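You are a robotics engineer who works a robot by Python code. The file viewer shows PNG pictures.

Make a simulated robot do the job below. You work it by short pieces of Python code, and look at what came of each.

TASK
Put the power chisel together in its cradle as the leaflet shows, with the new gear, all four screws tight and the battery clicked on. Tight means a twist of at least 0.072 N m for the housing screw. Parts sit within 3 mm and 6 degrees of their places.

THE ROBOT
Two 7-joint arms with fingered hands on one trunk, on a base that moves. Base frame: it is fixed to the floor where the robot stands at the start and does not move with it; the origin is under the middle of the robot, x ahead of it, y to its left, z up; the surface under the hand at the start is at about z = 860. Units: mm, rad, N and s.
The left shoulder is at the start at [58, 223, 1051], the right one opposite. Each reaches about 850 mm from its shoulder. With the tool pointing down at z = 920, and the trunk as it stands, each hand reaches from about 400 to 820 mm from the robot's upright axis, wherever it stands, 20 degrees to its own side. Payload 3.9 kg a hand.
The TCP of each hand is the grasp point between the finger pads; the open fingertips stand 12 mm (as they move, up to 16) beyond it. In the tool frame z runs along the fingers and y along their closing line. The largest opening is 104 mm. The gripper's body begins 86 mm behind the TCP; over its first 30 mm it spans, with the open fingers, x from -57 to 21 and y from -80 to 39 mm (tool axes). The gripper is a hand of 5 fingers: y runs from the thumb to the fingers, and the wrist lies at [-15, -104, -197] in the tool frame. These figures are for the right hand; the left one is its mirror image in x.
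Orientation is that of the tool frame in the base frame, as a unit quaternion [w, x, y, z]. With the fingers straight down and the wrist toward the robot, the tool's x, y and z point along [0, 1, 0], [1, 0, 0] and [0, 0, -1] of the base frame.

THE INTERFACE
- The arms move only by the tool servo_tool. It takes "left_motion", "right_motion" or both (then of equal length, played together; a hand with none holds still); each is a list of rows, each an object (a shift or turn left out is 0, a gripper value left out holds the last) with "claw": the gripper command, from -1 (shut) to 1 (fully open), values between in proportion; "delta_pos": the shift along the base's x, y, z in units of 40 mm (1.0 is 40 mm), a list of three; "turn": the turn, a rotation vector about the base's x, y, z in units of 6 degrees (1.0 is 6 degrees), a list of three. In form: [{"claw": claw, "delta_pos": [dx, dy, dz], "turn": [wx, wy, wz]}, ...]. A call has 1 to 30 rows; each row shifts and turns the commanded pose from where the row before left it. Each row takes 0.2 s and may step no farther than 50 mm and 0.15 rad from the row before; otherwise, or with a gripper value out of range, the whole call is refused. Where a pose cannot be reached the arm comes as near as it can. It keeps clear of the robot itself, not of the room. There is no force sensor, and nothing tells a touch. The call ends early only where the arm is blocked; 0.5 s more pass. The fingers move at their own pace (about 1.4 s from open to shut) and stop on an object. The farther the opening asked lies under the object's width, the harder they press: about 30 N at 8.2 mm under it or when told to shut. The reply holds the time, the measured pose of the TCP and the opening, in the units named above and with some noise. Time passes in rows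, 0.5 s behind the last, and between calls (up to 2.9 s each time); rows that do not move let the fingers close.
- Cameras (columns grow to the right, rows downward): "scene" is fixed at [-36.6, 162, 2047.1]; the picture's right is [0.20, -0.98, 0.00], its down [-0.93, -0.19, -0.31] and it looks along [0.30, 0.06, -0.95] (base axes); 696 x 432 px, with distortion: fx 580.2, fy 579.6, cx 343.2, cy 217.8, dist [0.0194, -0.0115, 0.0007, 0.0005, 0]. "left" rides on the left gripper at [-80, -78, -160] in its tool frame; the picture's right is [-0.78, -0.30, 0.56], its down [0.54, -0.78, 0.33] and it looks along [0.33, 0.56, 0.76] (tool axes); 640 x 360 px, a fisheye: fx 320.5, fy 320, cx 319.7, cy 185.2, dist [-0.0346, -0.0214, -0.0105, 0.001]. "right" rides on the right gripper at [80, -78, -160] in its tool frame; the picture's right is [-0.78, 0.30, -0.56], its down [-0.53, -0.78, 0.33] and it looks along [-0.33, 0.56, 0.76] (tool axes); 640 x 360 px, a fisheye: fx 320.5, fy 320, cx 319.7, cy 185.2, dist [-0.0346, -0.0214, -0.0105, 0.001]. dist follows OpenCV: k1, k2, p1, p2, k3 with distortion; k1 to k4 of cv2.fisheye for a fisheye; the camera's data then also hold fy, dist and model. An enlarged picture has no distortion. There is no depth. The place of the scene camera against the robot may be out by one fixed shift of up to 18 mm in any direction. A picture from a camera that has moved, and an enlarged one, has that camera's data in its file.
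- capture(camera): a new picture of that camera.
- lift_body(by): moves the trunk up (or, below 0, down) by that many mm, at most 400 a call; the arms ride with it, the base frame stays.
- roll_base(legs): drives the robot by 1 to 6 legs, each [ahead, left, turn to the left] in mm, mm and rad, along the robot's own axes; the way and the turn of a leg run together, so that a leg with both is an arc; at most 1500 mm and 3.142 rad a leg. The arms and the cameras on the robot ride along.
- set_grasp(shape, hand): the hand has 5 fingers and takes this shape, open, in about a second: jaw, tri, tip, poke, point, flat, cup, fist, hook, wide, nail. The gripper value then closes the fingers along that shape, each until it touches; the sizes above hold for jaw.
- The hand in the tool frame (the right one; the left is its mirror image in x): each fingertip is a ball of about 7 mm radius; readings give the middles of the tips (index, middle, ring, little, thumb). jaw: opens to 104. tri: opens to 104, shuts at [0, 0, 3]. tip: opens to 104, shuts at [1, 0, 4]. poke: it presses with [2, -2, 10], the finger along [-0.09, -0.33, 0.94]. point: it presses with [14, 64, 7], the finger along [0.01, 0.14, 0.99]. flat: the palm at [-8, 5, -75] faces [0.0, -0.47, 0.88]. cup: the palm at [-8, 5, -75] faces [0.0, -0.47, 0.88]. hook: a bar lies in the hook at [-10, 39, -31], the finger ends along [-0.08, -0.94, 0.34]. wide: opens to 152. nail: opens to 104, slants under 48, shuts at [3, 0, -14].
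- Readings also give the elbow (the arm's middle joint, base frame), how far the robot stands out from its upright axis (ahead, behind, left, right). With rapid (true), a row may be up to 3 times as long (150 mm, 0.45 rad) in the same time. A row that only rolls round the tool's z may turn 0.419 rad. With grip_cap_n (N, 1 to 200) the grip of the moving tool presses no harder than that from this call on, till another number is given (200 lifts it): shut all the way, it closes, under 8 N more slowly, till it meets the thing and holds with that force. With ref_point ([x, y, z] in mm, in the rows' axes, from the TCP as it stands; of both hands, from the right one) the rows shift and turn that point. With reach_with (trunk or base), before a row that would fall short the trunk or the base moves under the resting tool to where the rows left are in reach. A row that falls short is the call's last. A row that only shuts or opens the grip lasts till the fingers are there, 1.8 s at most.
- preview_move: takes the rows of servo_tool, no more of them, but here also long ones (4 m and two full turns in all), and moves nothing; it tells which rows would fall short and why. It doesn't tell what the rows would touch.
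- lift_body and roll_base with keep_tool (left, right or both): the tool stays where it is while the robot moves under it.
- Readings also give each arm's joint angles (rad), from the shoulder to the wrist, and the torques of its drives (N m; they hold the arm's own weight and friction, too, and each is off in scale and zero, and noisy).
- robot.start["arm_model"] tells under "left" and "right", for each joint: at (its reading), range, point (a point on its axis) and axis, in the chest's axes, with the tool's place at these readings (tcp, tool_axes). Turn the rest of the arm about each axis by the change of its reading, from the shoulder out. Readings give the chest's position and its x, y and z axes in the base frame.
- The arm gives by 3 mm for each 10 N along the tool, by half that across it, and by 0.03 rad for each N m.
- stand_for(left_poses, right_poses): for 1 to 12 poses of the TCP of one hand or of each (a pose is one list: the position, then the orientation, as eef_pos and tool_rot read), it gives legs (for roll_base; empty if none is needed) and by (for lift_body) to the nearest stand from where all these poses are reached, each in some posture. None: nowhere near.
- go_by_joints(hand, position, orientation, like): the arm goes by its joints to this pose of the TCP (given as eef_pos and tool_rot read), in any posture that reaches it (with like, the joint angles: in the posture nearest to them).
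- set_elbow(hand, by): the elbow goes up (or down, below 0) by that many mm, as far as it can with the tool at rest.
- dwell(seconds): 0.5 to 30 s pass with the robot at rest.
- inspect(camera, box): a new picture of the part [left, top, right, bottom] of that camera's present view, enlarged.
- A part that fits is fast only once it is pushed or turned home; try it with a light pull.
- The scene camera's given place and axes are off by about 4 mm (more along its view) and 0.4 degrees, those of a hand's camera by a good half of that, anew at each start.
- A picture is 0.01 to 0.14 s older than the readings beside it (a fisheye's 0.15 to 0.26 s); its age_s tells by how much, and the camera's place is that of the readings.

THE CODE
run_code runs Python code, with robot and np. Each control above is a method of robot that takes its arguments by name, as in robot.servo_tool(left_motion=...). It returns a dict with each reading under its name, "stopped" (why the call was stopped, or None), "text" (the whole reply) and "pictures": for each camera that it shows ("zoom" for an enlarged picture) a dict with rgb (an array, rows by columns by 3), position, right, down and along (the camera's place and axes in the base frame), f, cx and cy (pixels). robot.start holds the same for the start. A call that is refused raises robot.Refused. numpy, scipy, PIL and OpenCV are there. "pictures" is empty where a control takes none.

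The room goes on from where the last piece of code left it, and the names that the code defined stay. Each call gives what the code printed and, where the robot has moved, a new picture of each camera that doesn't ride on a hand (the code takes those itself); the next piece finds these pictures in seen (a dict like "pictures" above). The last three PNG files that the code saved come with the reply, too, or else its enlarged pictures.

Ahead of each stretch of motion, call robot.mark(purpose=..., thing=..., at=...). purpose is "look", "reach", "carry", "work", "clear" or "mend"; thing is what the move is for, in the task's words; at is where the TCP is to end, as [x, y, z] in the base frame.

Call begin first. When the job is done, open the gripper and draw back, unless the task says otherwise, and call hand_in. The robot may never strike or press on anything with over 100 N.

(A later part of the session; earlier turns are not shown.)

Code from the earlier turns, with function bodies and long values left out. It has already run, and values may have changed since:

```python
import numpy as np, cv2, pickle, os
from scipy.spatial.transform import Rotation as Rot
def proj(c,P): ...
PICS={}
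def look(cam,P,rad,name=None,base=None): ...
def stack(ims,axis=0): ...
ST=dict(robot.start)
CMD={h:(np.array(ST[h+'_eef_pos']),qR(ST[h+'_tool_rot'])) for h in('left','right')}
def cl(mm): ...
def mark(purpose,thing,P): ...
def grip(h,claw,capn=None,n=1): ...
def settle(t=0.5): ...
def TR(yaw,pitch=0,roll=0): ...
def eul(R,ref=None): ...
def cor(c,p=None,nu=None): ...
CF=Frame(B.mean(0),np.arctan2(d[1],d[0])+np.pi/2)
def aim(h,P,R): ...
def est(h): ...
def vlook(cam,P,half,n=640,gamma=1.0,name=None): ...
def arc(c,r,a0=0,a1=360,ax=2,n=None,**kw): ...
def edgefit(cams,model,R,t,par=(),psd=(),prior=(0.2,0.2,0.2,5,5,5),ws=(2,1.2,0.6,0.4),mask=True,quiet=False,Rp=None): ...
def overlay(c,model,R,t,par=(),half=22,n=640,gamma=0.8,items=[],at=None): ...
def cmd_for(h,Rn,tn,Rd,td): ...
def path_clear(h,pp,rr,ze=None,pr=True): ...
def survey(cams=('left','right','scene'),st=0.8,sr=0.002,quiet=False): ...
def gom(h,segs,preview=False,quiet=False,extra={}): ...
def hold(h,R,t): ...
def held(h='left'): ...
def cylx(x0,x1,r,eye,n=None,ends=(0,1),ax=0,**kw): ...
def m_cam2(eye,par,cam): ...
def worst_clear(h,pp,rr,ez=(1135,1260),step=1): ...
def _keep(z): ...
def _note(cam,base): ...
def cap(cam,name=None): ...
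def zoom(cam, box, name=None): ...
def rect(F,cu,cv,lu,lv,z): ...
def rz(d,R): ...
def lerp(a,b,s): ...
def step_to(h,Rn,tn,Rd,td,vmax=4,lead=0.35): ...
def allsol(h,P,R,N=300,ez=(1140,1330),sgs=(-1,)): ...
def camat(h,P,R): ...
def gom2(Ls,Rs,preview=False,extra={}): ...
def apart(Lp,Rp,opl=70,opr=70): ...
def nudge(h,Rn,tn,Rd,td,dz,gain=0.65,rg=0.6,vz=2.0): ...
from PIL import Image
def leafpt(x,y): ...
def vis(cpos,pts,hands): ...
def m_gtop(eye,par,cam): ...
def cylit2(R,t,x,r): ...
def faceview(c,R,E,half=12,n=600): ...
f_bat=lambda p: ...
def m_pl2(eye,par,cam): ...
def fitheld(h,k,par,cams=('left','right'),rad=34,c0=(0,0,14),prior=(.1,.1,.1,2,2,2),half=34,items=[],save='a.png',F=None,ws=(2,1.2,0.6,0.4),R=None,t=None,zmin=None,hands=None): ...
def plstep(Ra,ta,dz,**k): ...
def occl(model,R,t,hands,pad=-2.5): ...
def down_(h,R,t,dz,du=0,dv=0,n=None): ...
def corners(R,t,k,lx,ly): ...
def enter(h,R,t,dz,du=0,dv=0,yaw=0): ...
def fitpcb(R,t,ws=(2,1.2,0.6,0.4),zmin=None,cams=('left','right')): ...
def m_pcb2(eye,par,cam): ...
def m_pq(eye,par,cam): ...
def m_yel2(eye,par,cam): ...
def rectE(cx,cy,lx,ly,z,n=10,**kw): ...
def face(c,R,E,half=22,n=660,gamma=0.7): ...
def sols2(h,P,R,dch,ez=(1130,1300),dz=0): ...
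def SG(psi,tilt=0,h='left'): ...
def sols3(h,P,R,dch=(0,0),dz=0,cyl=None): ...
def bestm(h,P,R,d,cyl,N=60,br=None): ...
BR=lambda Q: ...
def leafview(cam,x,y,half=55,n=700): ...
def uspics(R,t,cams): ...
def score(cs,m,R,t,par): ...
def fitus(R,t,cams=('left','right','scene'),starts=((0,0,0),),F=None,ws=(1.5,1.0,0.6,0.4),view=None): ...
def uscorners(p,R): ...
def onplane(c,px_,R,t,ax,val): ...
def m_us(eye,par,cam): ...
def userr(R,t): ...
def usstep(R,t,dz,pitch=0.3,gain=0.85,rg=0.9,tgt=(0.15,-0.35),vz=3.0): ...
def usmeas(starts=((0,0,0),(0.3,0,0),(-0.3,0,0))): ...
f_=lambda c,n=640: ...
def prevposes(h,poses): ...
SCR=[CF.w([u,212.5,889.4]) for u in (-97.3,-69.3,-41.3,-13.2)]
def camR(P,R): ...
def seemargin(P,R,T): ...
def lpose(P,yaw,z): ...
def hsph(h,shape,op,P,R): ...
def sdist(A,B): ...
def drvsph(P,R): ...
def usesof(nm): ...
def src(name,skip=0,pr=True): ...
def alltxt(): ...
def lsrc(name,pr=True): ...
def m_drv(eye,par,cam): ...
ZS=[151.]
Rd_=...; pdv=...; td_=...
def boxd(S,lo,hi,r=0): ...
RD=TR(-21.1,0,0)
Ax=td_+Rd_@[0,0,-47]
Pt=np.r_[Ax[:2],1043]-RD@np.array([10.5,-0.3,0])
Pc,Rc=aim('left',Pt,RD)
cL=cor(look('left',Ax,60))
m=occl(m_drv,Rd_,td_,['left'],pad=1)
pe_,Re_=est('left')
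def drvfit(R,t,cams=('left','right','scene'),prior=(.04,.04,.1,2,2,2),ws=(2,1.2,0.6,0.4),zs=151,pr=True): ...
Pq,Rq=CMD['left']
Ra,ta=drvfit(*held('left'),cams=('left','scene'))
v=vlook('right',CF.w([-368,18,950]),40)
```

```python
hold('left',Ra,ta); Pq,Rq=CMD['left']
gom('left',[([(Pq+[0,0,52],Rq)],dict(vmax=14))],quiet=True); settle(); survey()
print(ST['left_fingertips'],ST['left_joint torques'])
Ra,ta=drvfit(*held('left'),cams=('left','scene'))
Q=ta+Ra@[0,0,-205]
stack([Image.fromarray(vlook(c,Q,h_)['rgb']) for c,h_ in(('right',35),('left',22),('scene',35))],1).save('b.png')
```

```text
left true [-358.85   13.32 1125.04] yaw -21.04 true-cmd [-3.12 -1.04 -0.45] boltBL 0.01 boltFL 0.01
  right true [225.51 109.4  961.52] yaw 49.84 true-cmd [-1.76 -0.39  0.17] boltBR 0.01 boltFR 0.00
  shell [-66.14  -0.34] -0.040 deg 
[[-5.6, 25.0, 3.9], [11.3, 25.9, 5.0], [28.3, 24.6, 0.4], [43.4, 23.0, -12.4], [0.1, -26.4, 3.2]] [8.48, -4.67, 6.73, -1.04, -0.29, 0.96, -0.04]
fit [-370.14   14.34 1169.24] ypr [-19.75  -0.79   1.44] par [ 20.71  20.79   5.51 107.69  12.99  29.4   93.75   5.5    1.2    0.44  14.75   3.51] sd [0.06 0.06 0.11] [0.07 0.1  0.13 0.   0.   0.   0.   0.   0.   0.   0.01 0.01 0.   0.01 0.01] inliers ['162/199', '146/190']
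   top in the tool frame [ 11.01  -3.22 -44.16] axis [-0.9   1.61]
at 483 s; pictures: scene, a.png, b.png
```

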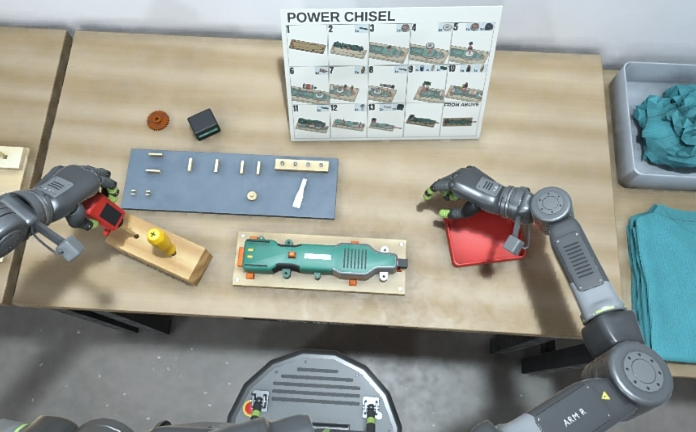

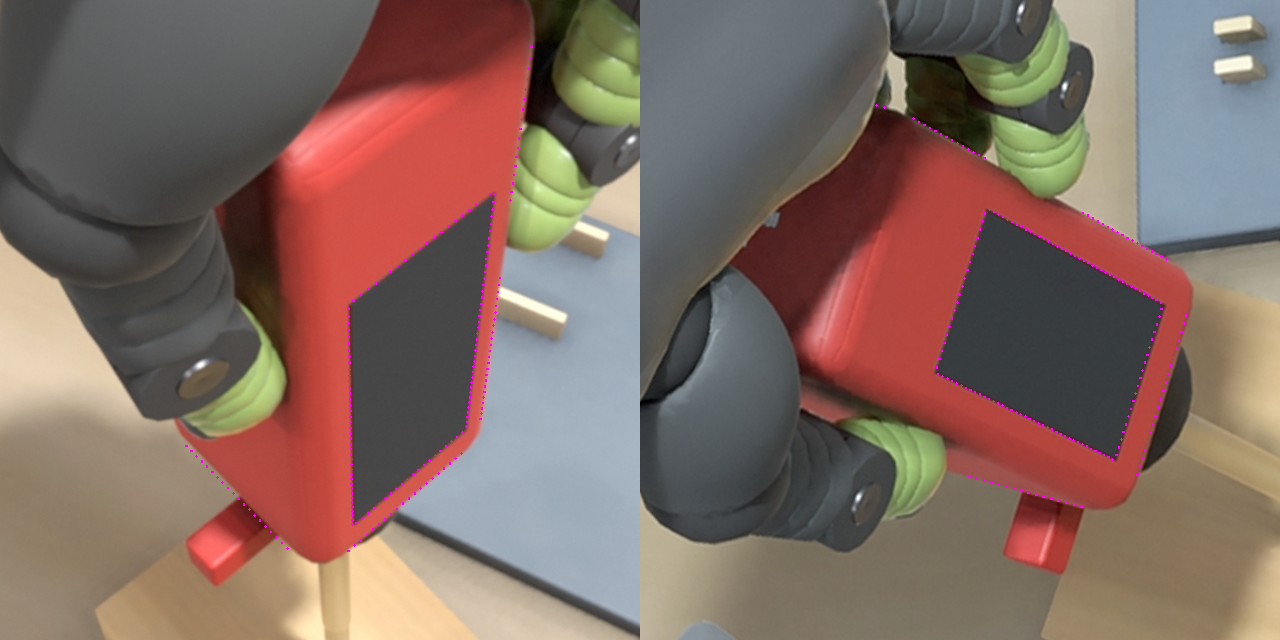

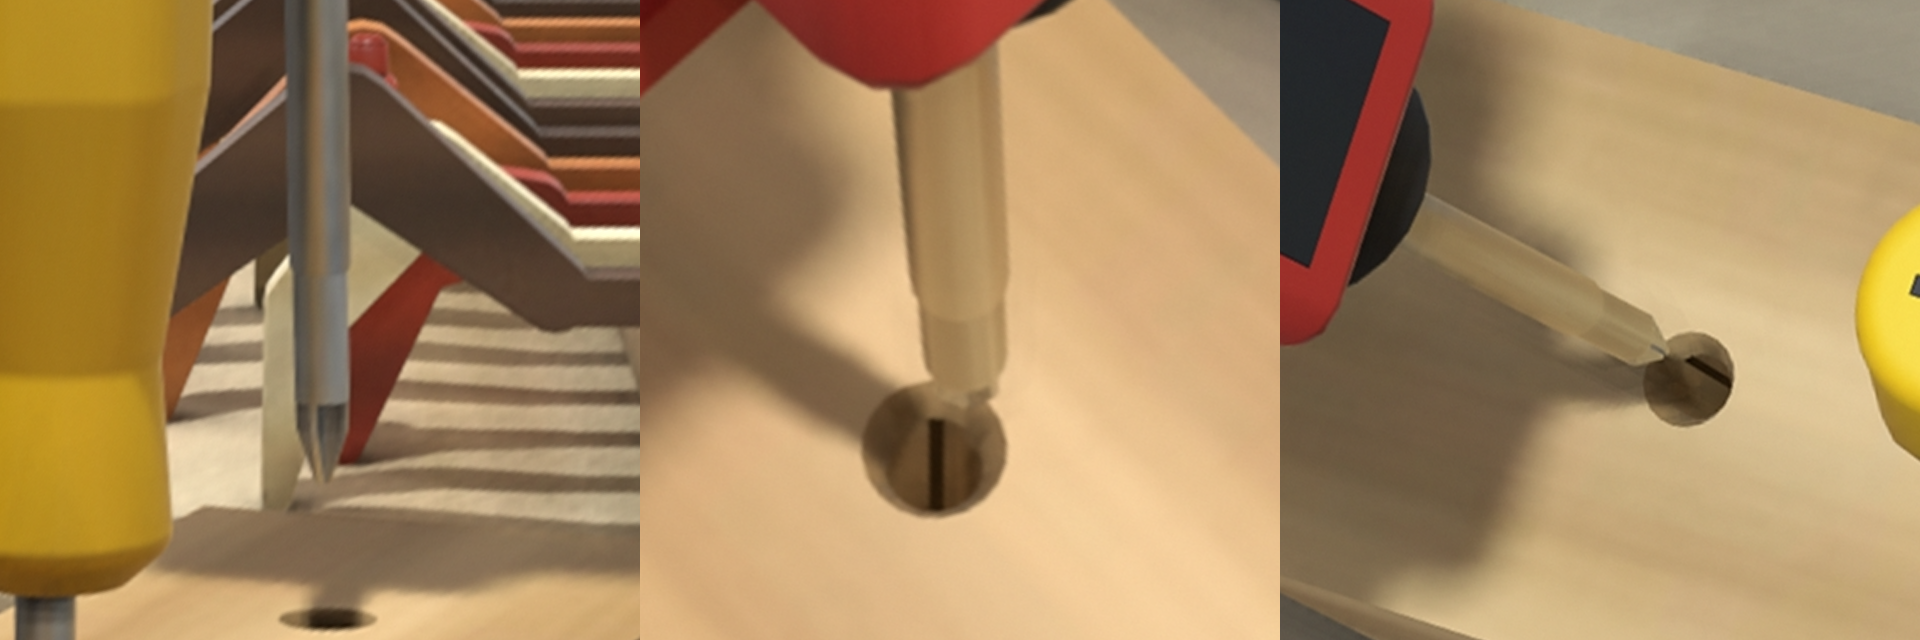

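```python
Hs=CF.w([-368.2,18.4,931])
cs=[cor(look(c,Hs,16)) for c in('left','right','scene')]
def m_ring(eye,par,cam): return [arc([0,0,0],par[0],n=60)]
Rh_,th_,ph_=edgefit(cs,m_ring,CF.R,Hs,[5.3],psd=[1],prior=(1e-4,1e-4,1e-4,2,2,3),ws=(2,1.2,0.6,0.4),mask=False)
STANDH=th_.copy()
ims=[overlay(c,m_ring,Rh_,th_,ph_,half=12,n=400) for c in cs]
def topview(c,P,half,n=400,gamma=1.0):
    g=np.linspace(-half,half,n); G=P+g[None,:,None]*CF.R[:,0]-g[:,None,None]*CF.R[:,1]; uv=proj(c,G).astype(np.float32)
    return Image.fromarray(((cv2.remap(c['rgb'],uv[...,0],uv[...,1],cv2.INTER_CUBIC)/255.)**gamma*255).astype(np.uint8))
stack(ims,1).save('a.png')
cs_=cor(look('scene',CF.w([-55,212.5,889.4]),55))
stack([stack([topview(cor(PICS['L61scr']),s_,7) for s_ in SCR],1),stack([topview(cs_,s_,7) for s_ in SCR],1)],0).save('b.png')
```

```text
fit [-368.66   19.52  930.14] ypr [ 0. -0.  0.] par [5.44] sd [0.01 0.01 0.01] [0.05 0.05 0.05 0.03] inliers ['18/57', '39/60', '56/60']
at 483 s; pictures: a.png, b.png
```

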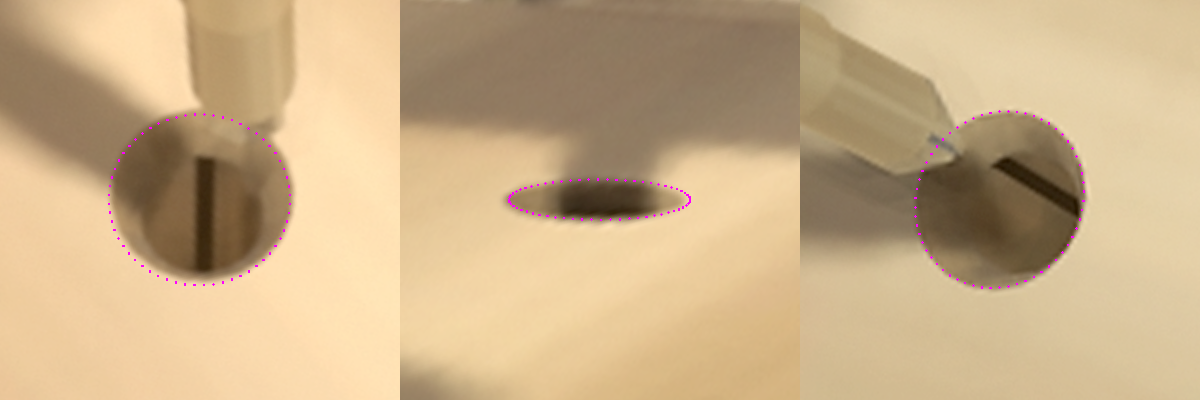

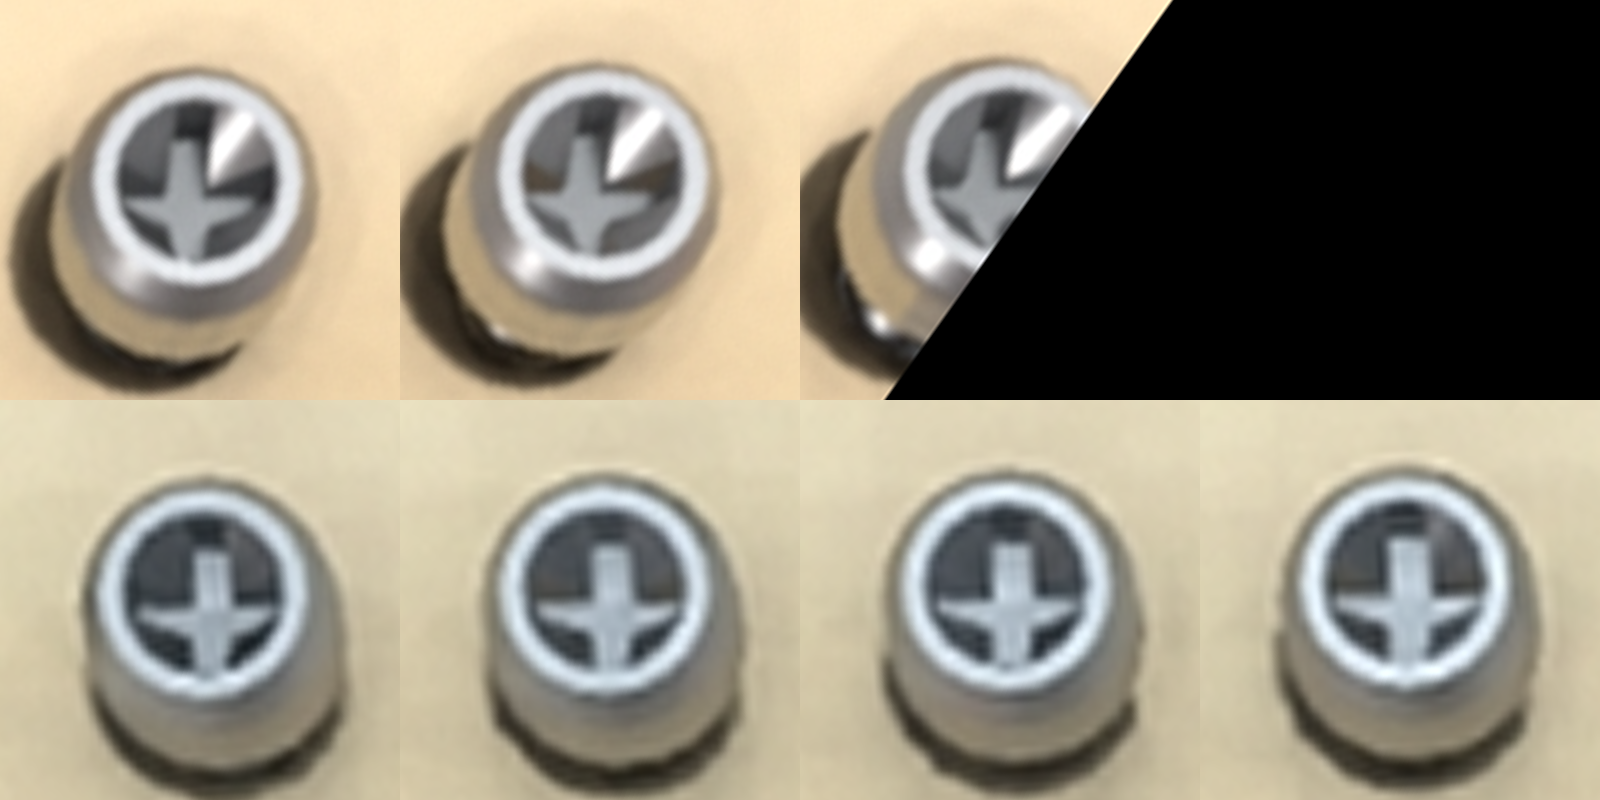

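```python
hold('left',Ra,ta); TIP=np.array([0,0,-223.3])
def RZc(y): return CF.R@Rot.from_euler('z',y,degrees=True).as_matrix()
def drvcmd(tip,yaw,Rt=None):
    Rn,tn=held('left'); Rd=RZc(yaw) if Rt is None else Rt; return cmd_for('left',Rn,tn,Rd,np.asarray(tip)-Rd@TIP)
SCR=[CF.w([u,212.8,889.4]) for u in (-97.3,-69.3,-41.3,-13.2)]
segs=[([drvcmd(CF.w([-300,85,958]),-14),drvcmd(CF.w([-170,180,945]),-4),drvcmd(SCR[0]+[0,0,14],0.3)],dict(vmax=36))]
pp,rr=gom('left',segs,preview=True); path_clear('left',pp,rr); print(CF.l(pp).round(0))
```

```text
12 rows: every row is in reach
clr [ 54.  60.  75.  85. 100. 120. 145. 166. 189. 167. 143. 127. 120.] 
margin [0.4  0.42 0.47 0.52 0.58 0.64 0.71 0.73 0.73 0.72 0.71 0.71 0.7 ] 
elbow z [1270. 1278. 1295. 1309. 1321. 1329. 1336. 1340. 1342. 1341. 1335. 1328. 1324.] 
q end [ 1.82  0.35 -1.86  1.39  1.27 -1.11  1.14]
[[-356.   14. 1125.]
 [-345.   27. 1129.]
 [-322.   51. 1134.]
 [-299.   74. 1137.]
 [-274.   96. 1137.]
 [-248.  118. 1136.]
 [-222.  138. 1134.]
 [-195.  158. 1130.]
 [-167.  176. 1126.]
 [-139.  192. 1119.]
 [-112.  204. 1103.]
 [ -93.  212. 1089.]
 [ -84.  216. 1083.]]
at 483 s; pictures: scene
```

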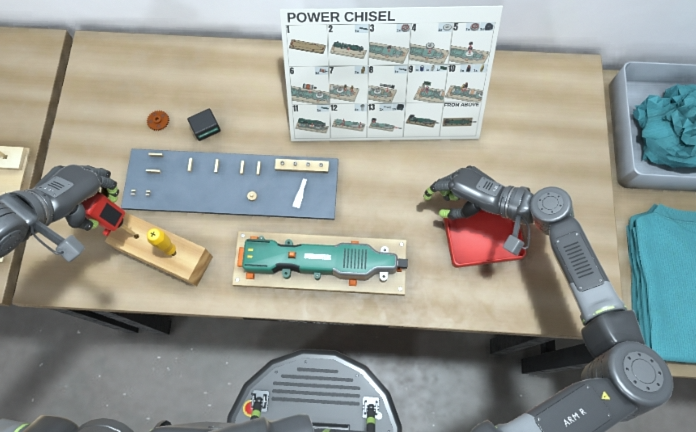

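```python
mark('carry','powered driver',pp[-1])
gom('left',segs,quiet=True); settle(); survey()
print(ST['left_fingertips'],ST['left_elbow'])
Ra,ta=drvfit(*held('left'),cams=('left','right','scene'),zs=198)
Q=SCR[0]+[0,0,12]; print('tip',CF.l(ta+Ra@TIP))
stack([Image.fromarray(vlook(c,Q,h_)['rgb']) for c,h_ in(('right',22),('left',18),('scene',30))],1).save('b.png')
```

```text
left true [ -86.27  215.37 1082.34] yaw -1.15 true-cmd [-2.44 -0.26 -0.41] 
  right true [226.77 109.82 961.13] yaw 49.85 true-cmd [-0.5   0.03 -0.22] boltBR 0.01 boltFR 0.01
  shell [-66.14  -0.34] -0.040 deg 
[[-6.4, 26.8, 4.1], [11.3, 25.9, 5.0], [27.8, 25.5, -2.0], [43.4, 23.0, -12.4], [0.1, -26.4, 3.2]] [105.5, 607.4, 1323.7]
fit [ -97.58  214.57 1125.6 ] ypr [ 0.85 -0.19 -0.15] par [ 20.71  20.79   5.51 107.69  12.99  29.4   93.75   5.5    1.2    0.44  14.75   3.5 ] sd [0.05 0.05 0.09] [0.09 0.11 0.15 0.   0.   0.   0.   0.   0.   0.   0.   0.01 0.   0.   0.  ] inliers ['189/209', '100/172', '60/152']
   top in the tool frame [ 11.91  -2.04 -43.05] axis [-1.01  1.19]
tip [-96.84 213.98 902.3 ]
at 487 s; pictures: scene, a.png, b.png
```

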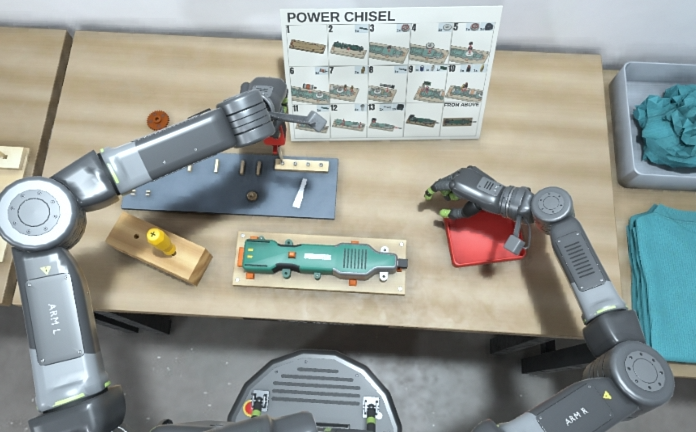

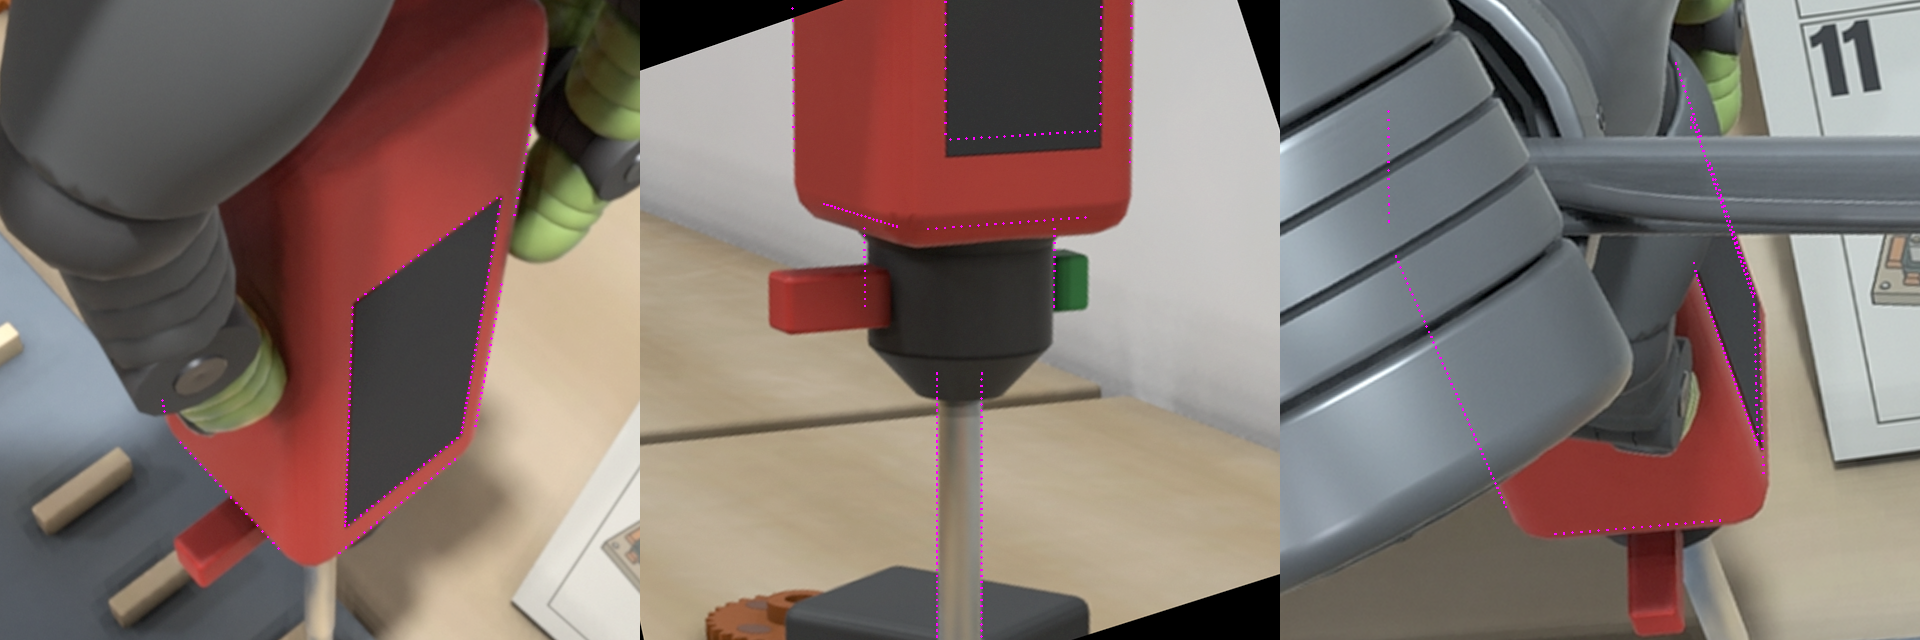

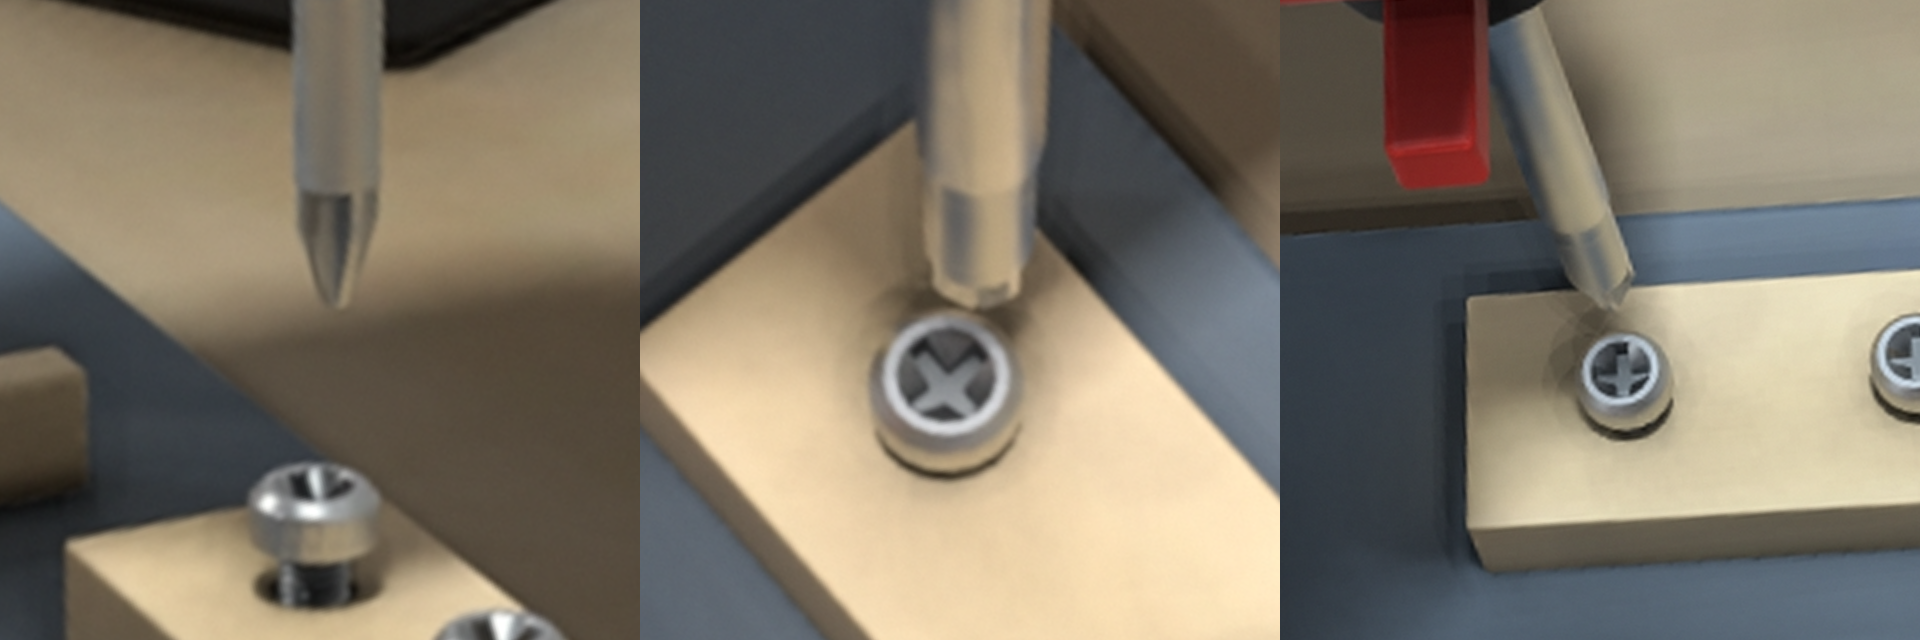

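```python
Q=ta+Ra@[0,0,-211]
vs=[vlook('right',Q,17,n=900,name='R71bit'),vlook('right',SCR[0]+[0,0,-4],10,n=900,name='R71scr')]
stack([Image.fromarray(v['rgb']) for v in vs],1).save('a.png')
vs2=[vlook('left',Q,10,n=900),vlook('scene',Q,12,n=900)]
stack([Image.fromarray(v['rgb']) for v in vs2],1).save('b.png')
for v in vs+vs2: print(CF.R.T@v['along'],np.linalg.norm(v['position']-Q))
```

```text
[-0.84  0.41 -0.35] 504.6058324491201
[-0.83  0.4  -0.39] 504.6058324491201
[-0.27  0.23 -0.94] 350.812840591777
[-0.13  0.39 -0.91] 1247.4979649089437
at 487 s; pictures: a.png, b.png
```

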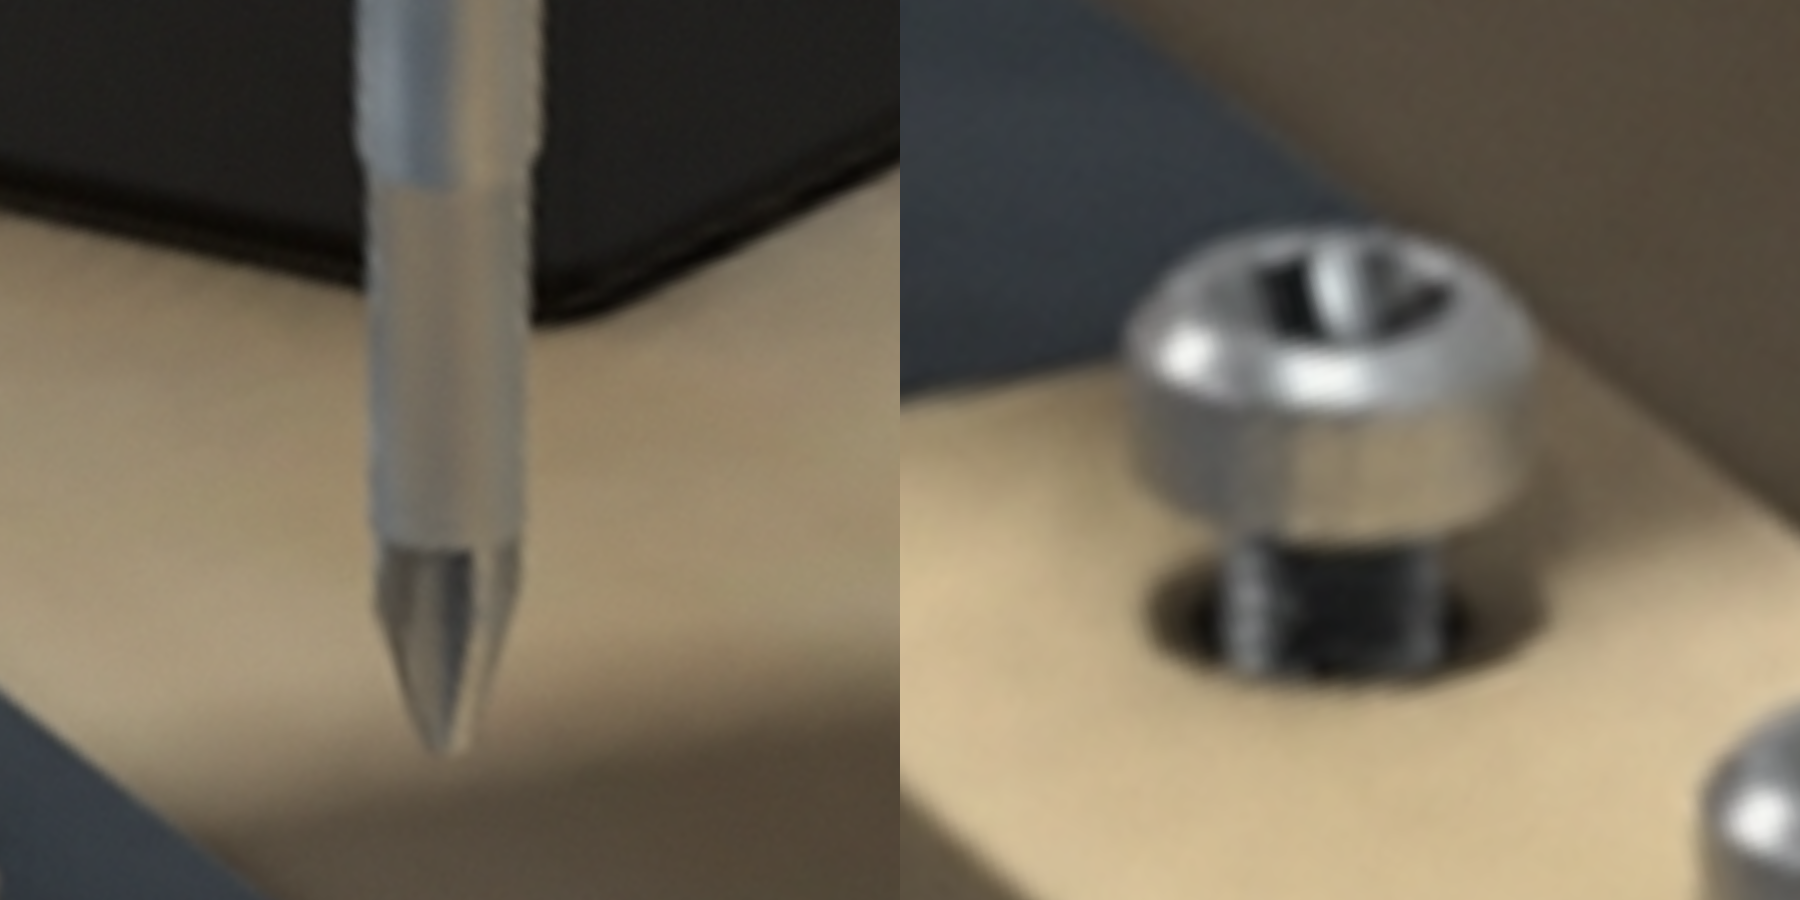

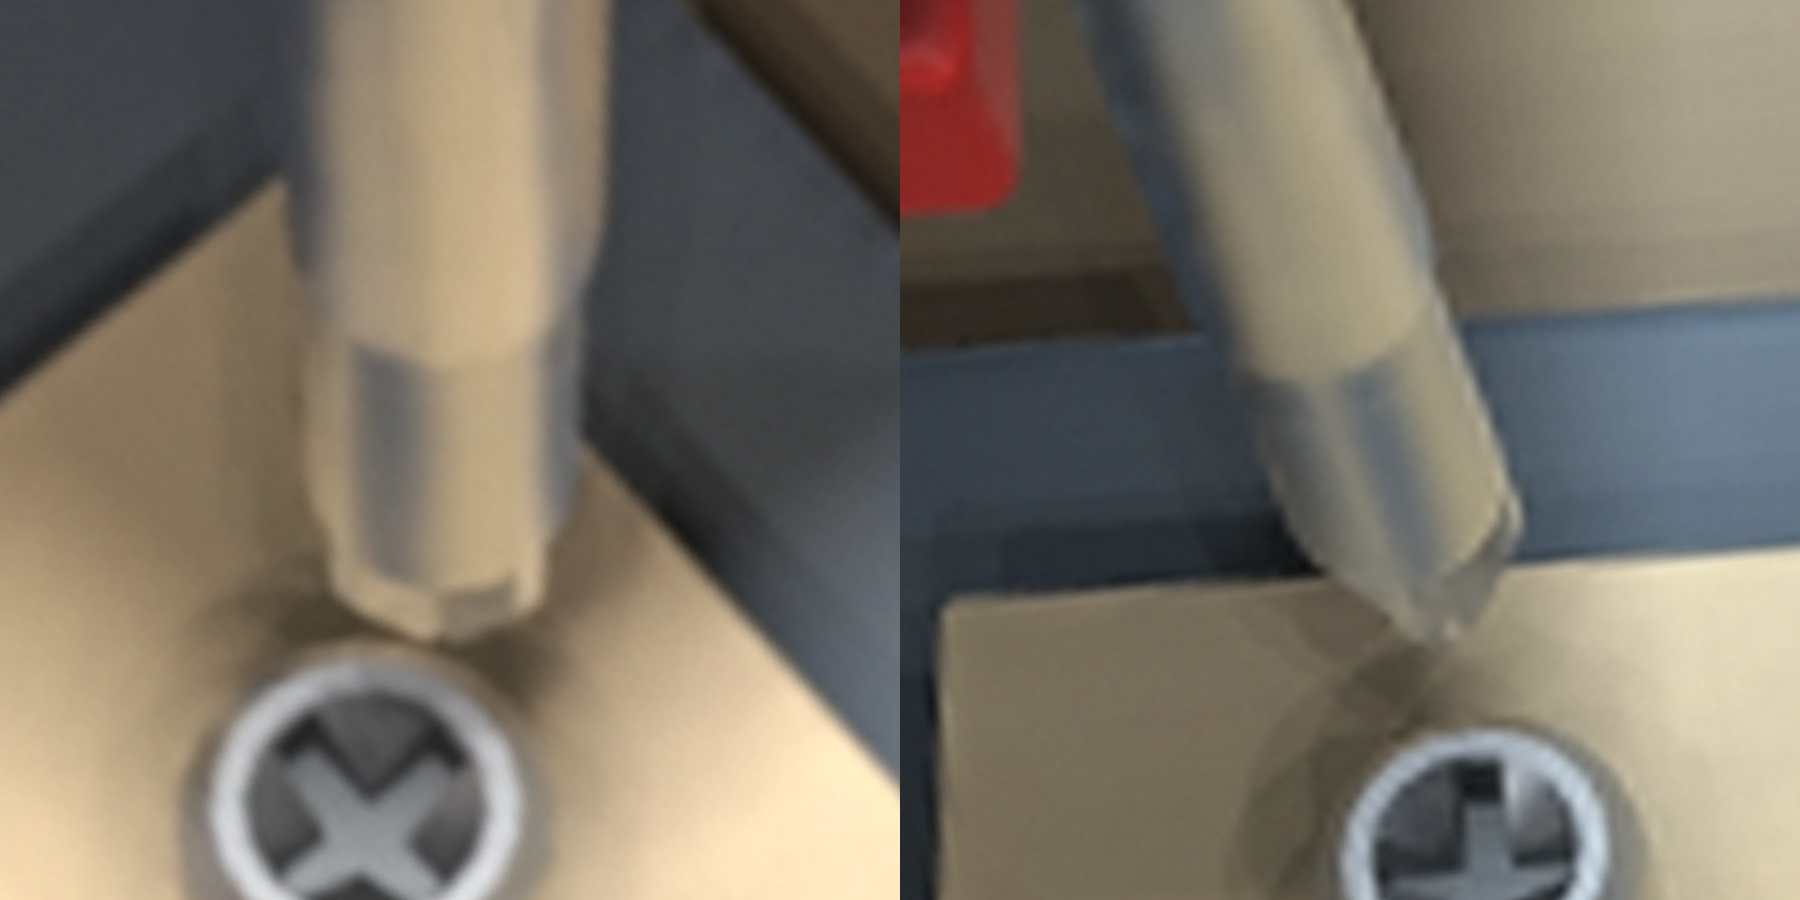

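```python
def azof(eye): return np.degrees(np.arctan2(eye[1],eye[0]))
def m_scr(eye,par,cam):
    ro,ri,rh,z1,z2=par[:5]; a_=azof(eye); low=eye[2]<0.7*np.linalg.norm(eye)
    E=[arc([0,0,0],ri,n=40)]
    if low: E+=[arc([0,0,0],ro,a_+110,a_+250,n=20),arc([0,0,-z1],rh,a_-80,a_+80,n=20,wt=0.5),arc([0,0,-z2],rh,a_-75,a_+75,n=30)]+cylx(-z2-0.6,-z1+0.6,rh,eye,ax=2,ends=(),n=10)
    else: E+=[arc([0,0,0],ro,n=48),arc([0,0,-z2],rh,a_-70,a_+70,n=20,wt=0.5)]
    return E
psc=np.array([3.65,2.85,4.5,1.2,4.8])
def shiftcam(c,P,Pfit):
    """turns the camera a little so that what it sees at Pfit lies at P"""
    a_=Pfit-c['position']; b_=P-c['position']; a_/=np.linalg.norm(a_); b_/=np.linalg.norm(b_); return Rot.from_rotvec(np.cross(a_,b_)).as_matrix()
def turned(c,dR):
    d=dict(c); d['right'],d['down'],d['along']=(dR@camR(c)).T; return d
def regon(cam,P,model,par,half=14,R=None,ws=(2.5,1.5,0.8,0.4),free=False):
    c=cor(look(cam,P,half)); R=CF.R if R is None else R; best=None
    for s0 in ((0,0),(1.5,0),(-1.5,0),(0,1.5),(0,-1.5)):
        R1,t1,p1=edgefit([c],model,R,P+s0[0]*c['right']+s0[1]*c['down'],par,psd=[.3 if free else .005]*len(par),prior=(1e-4,1e-4,1e-4,3,3,3),ws=ws[1:],mask=False,quiet=True); sc=score([c],model,R1,t1,p1)
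        if best is None or sc>best[0]: best=(sc,t1,p1)
    sc,t1,p1=best; dR=shiftcam(c,P,t1); return dR,turned(c,dR),sc,(t1-P)@camR(c)[:,:2],p1
REG={}
ims=[]
for cam in('left','right','scene'):
    dR,c,sc,off,p1=regon(cam,SCR[0],m_scr,psc,free=True); REG[cam]=dR; print(cam,sc,off,p1); ims.append(overlay(c,m_scr,CF.R,SCR[0],p1,half=9,n=600))
stack(ims,1).save('a.png')
```

```text
left 98.0 [-0.87  0.68] [2.85 2.84 4.73 1.2  4.88]
right 92.03388047374916 [-0.49 -0.19] [3.36 3.25 4.38 1.14 4.38]
scene 96.46857076354911 [0.17 0.09] [2.86 2.85 4.31 1.2  4.7 ]
at 487 s; pictures: a.png
```

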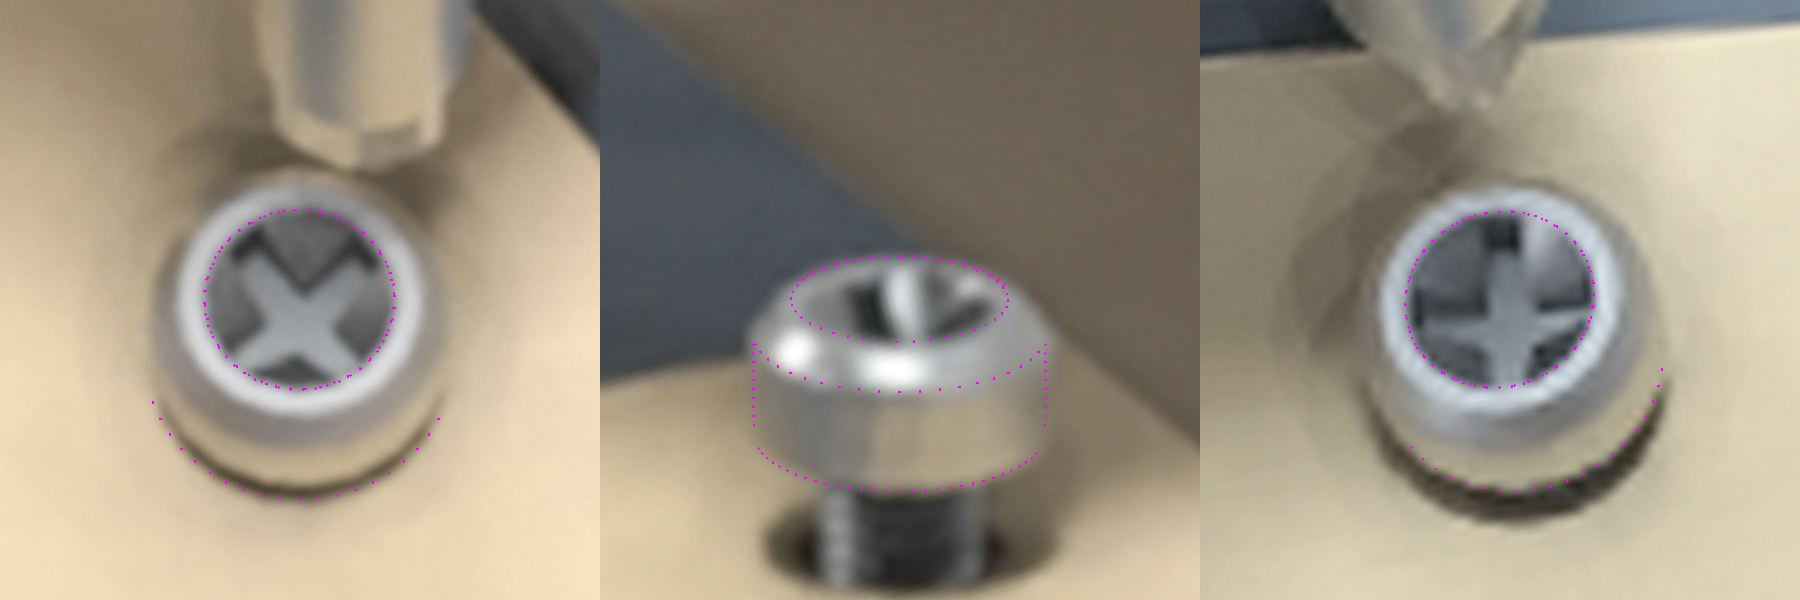

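```python
CHP=[.33,.33,.33]; CHM=[-.33,-.33,-.33]
def m_scr(eye,par,cam):
    ro,ri,rh,z1,z2=par[:5]; a_=azof(eye); low=eye[2]<0.7*np.linalg.norm(eye)
    if low: return [arc([0,0,0],ro,a_+120,a_+240,n=20),arc([0,0,-z1],rh,a_-70,a_+70,n=20,wt=0.7,ch=CHM),arc([0,0,-z2],rh,a_-45,a_+45,n=24,ch=CHM)]+cylx(-z2-0.6,-z1+0.6,rh,eye,ax=2,ends=(),n=14)
    return [arc([0,0,0],ri,n=48,ch=CHP),arc([0,0,0],ro,n=48,ch=CHM,wt=0.6)]
psc=np.array([3.65,2.85,4.5,1.1,4.4])
ims=[]
for cam in('left','right','scene'):
    dR,c,sc,off,p1=regon(cam,SCR[0],m_scr,psc,free=True); REG[cam]=dR; print(cam,sc,off,p1); ims.append(overlay(c,m_scr,CF.R,SCR[0],p1,half=9,n=600))
stack(ims,1).save('a.png')
def m_bit(eye,par,cam):
    zs,zr,zt,r1,r2=par[:5]; a_=azof(eye); top={'left':172,'scene':172,'right':140}[cam]
    E=cylx(-zs,-top,r1,eye,ax=2,ends=(),n=30)+cylx(-zr,-zs-2,r2,eye,ax=2,ends=(),n=16)
    E+=[arc([0,0,-zs],r1,a_-65,a_+65,n=20,w=0.8),arc([0,0,-zr],r2,a_-55,a_+55,n=18,w=0.8)]
    return E
pbt=np.array([199.5,214.5,223.3,3.5,2.95])
def m_all(eye,par,cam):
    ZS[0]=140; return m_drv(eye,par[:12],cam if cam!='right' else 'r')+m_bit(eye,par[12:],cam) if cam!='scene' else m_bit(eye,par[12:],cam)
cs=[turned(cor(look(c,ta+Ra@[0,0,z_],h_)),REG[c]) for c,z_,h_ in(('left',-100,48),('right',-150,85),('scene',-200,30))]
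Ra,ta,pal=edgefit(cs,occl(m_all,Ra,ta,['left'],pad=3),Ra,ta,np.r_[pdv,pbt],psd=[.005]*12+[2,2,.01,.2,.2],prior=(.02,.02,.05,2,2,3),ws=(3,2,1.2,0.6,0.4),mask=False)
stack([overlay(c,m_all,Ra,ta,pal,half=h_,n=640,at=ta+Ra@[0,0,z_]) for c,z_,h_ in zip(cs,(-160,-155,-205),(32,80,18))],1).save('b.png')
print('tip - screw',CF.R.T@(ta+Ra@TIP-SCR[0]))
```

```text
left 73.19999999999995 [-0.94  0.62] [3.64 2.84 4.5  1.1  4.4 ]
right 61.50551082557252 [-0.45 -0.07] [3.49 2.85 4.47 0.98 4.25]
scene 76.79999999999991 [0.18 0.1 ] [3.62 2.85 4.5  1.1  4.4 ]
fit [ -97.77  215.41 1123.09] ypr [ 0.43 -0.36 -0.27] par [ 20.71  20.79   5.51 107.69  12.99  29.4   93.75   5.5    1.2    0.44  14.75   3.51 196.73 214.47 223.3    3.41   3.02] sd [0.04 0.03 0.11] [0.1  0.1  0.05 0.   0.   0.   0.   0.   0.   0.   0.   0.01 0.   0.01 0.01 0.17 0.24 0.01 0.03 0.03] inliers ['241/322', '159/250', '105/130']
tip - screw [ 0.96  1.56 10.39]
at 487 s; pictures: a.png, b.png
```

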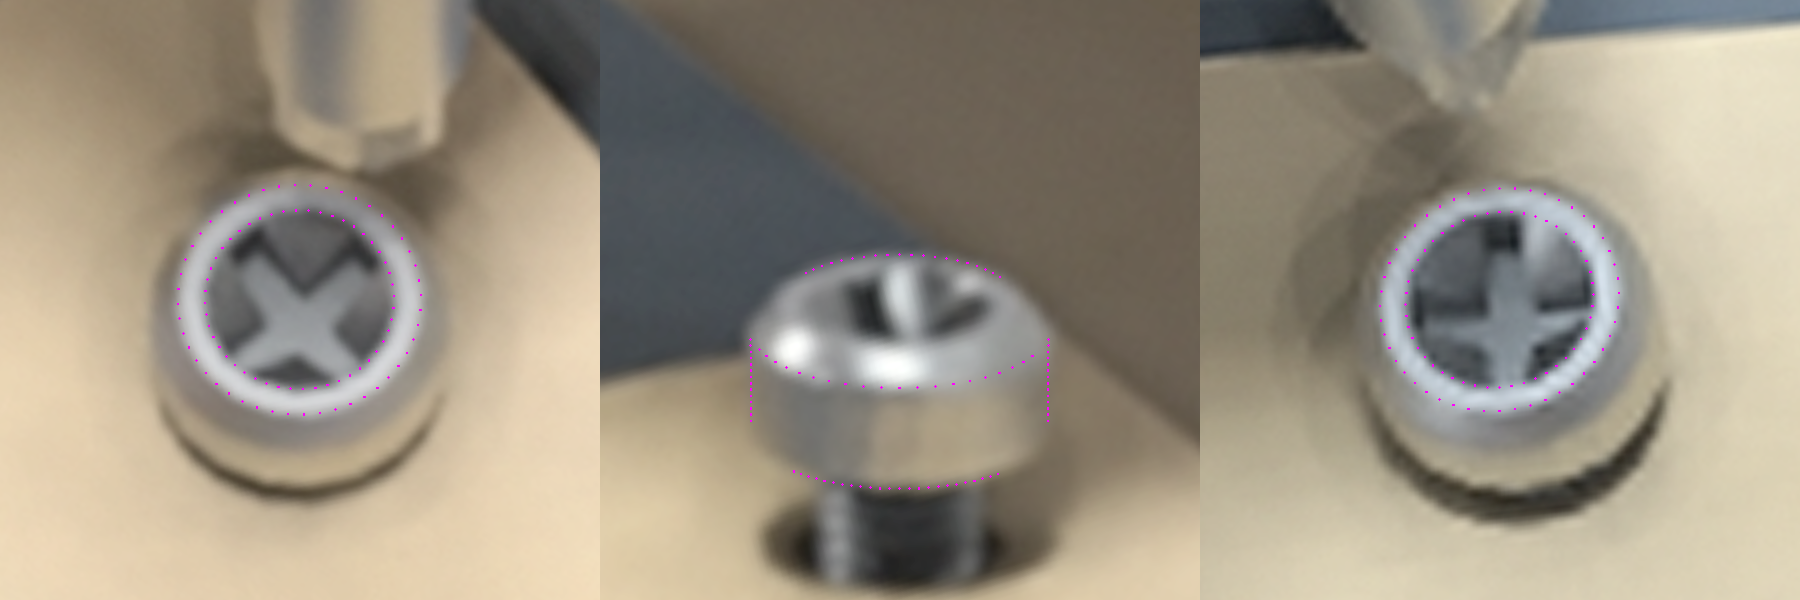

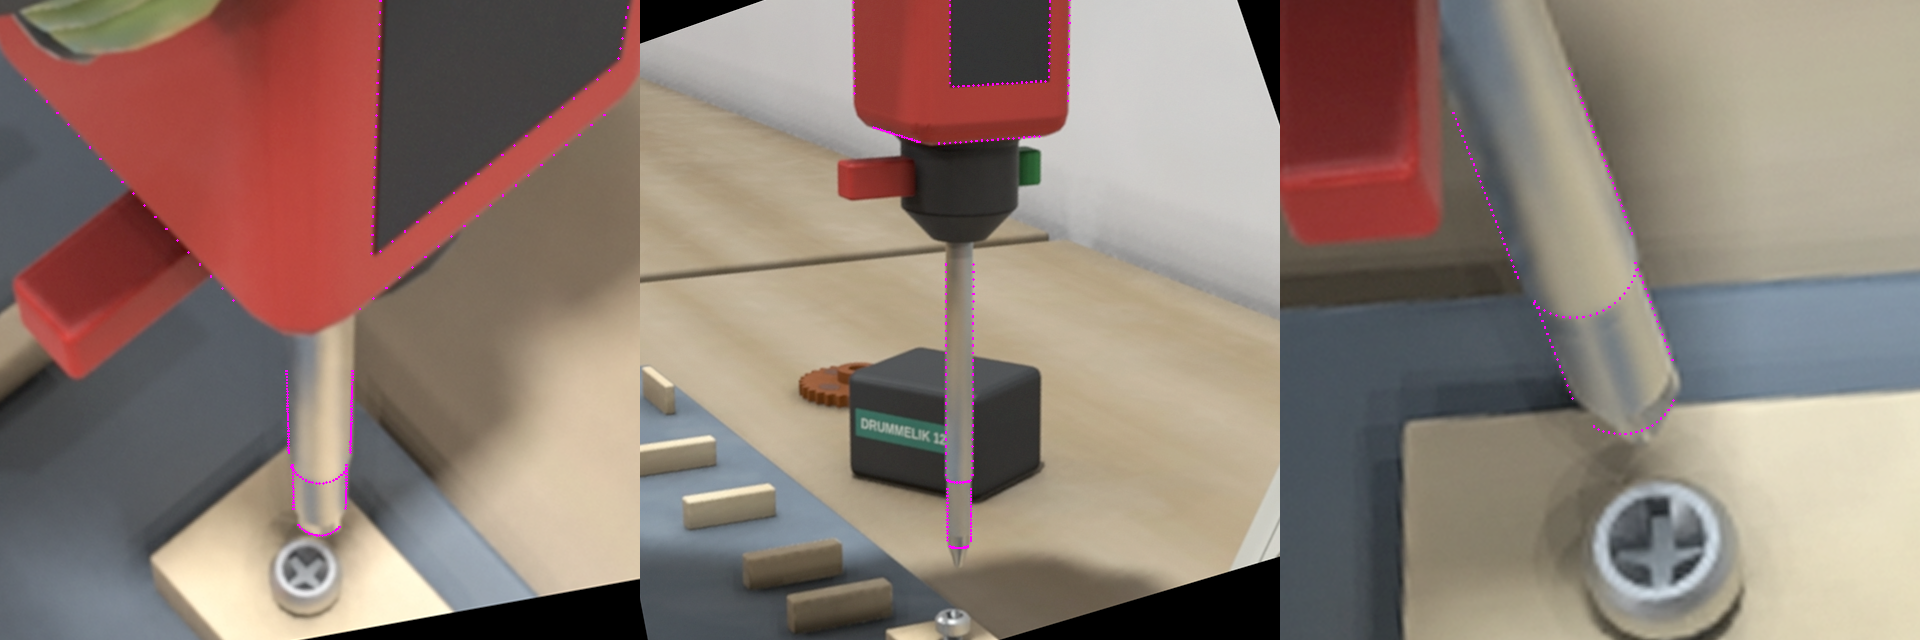

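```python
psc=np.array([3.6,2.85,4.48,1.0,4.27]); pbt=np.array([196.7,211.5,220.6,3.43,3.0]); TIP=np.array([0,0,-220.6])
def m_bit(eye,par,cam):
    zs,zr,zt,r1,r2=par[:5]; a_=azof(eye); top={'left':172,'scene':172,'right':170}[cam]
    E=cylx(-zs,-top,r1,eye,ax=2,ends=(),n=30)+cylx(-zr,-zs-2,r2,eye,ax=2,ends=(),n=20)
    E+=[arc([0,0,-zs],r1,a_-65,a_+65,n=24,w=0.8),arc([0,0,-zr],r2,a_-55,a_+55,n=20,w=0.6)]
    return E
def m_two(eye,par,cam):
    if cam.endswith('B'):
        return [dict(e,wt=0.35) for e in m_drv(eye,par[:12],'x')]+([dict(e,wt=0.5) for e in cylx(-170,-140,par[15],eye,ax=2,ends=(),n=30)] if cam=='rightB' else [])
    return m_bit(eye,par[12:],cam)
def bitfit(R,t,P,cams=('left','right','scene'),free=False,ws=(2,1.2,0.6,0.4),extra=None,show_=True):
    cs=[turned(cor(look(c,t+R@[0,0,-200],{'left':16,'right':30,'scene':22}[c])),REG[c]) for c in cams]
    cb=[dict(turned(cor(look(c,t+R@[0,0,z_],h_)),REG[c]),cam=c+'B') for c,z_,h_ in(('left',-70,52),('right',-120,55)) if c in cams]
    m=occl(m_two,R,t,['left'],pad=3)
    Ra,ta,pa=edgefit(cs+cb,m,R,t,np.r_[pdv,pbt],psd=[.005]*12+([1,1,.01,.1,.1] if free else [.005]*5),prior=(.02,.02,.05,2,2,2),ws=ws,mask=False,quiet=not free)
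    e=CF.R.T@(ta+Ra@TIP-P); print('tip - target',e,'ypr',eul(Ra),ST['left_fingertips'][0],ST['left_fingertips'][4])
    if show_: stack([overlay(c,m_two,Ra,ta,pa,half=16,n=640,at=ta+Ra@[0,0,-213]) for c in cs],1).save('a.png')
    return Ra,ta
Ra,ta=bitfit(Ra,ta,SCR[0],free=True)
```

```text
fit [ -97.5   214.57 1123.07] ypr [ 0.07 -0.31 -0.07] par [ 20.71  20.79   5.51 107.69  12.99  29.4   93.75   5.5    1.2    0.44  14.75   3.51 196.39 211.2  220.6    3.42   3.02] sd [0.17 0.15 2.51] [0.51 0.58 0.13 0.   0.01 0.01 0.01 0.   0.01 0.   0.   0.01 0.   0.01 0.01 0.19 0.16 0.01 0.03 0.03] inliers ['88/136', '83/142', '131/143', '20/20']
tip - target [ 1.01  1.49 13.07] ypr [ 0.07 -0.31 -0.07] [-6.4, 26.8, 4.1] [0.1, -26.4, 3.2]
at 487 s; pictures: a.png
```

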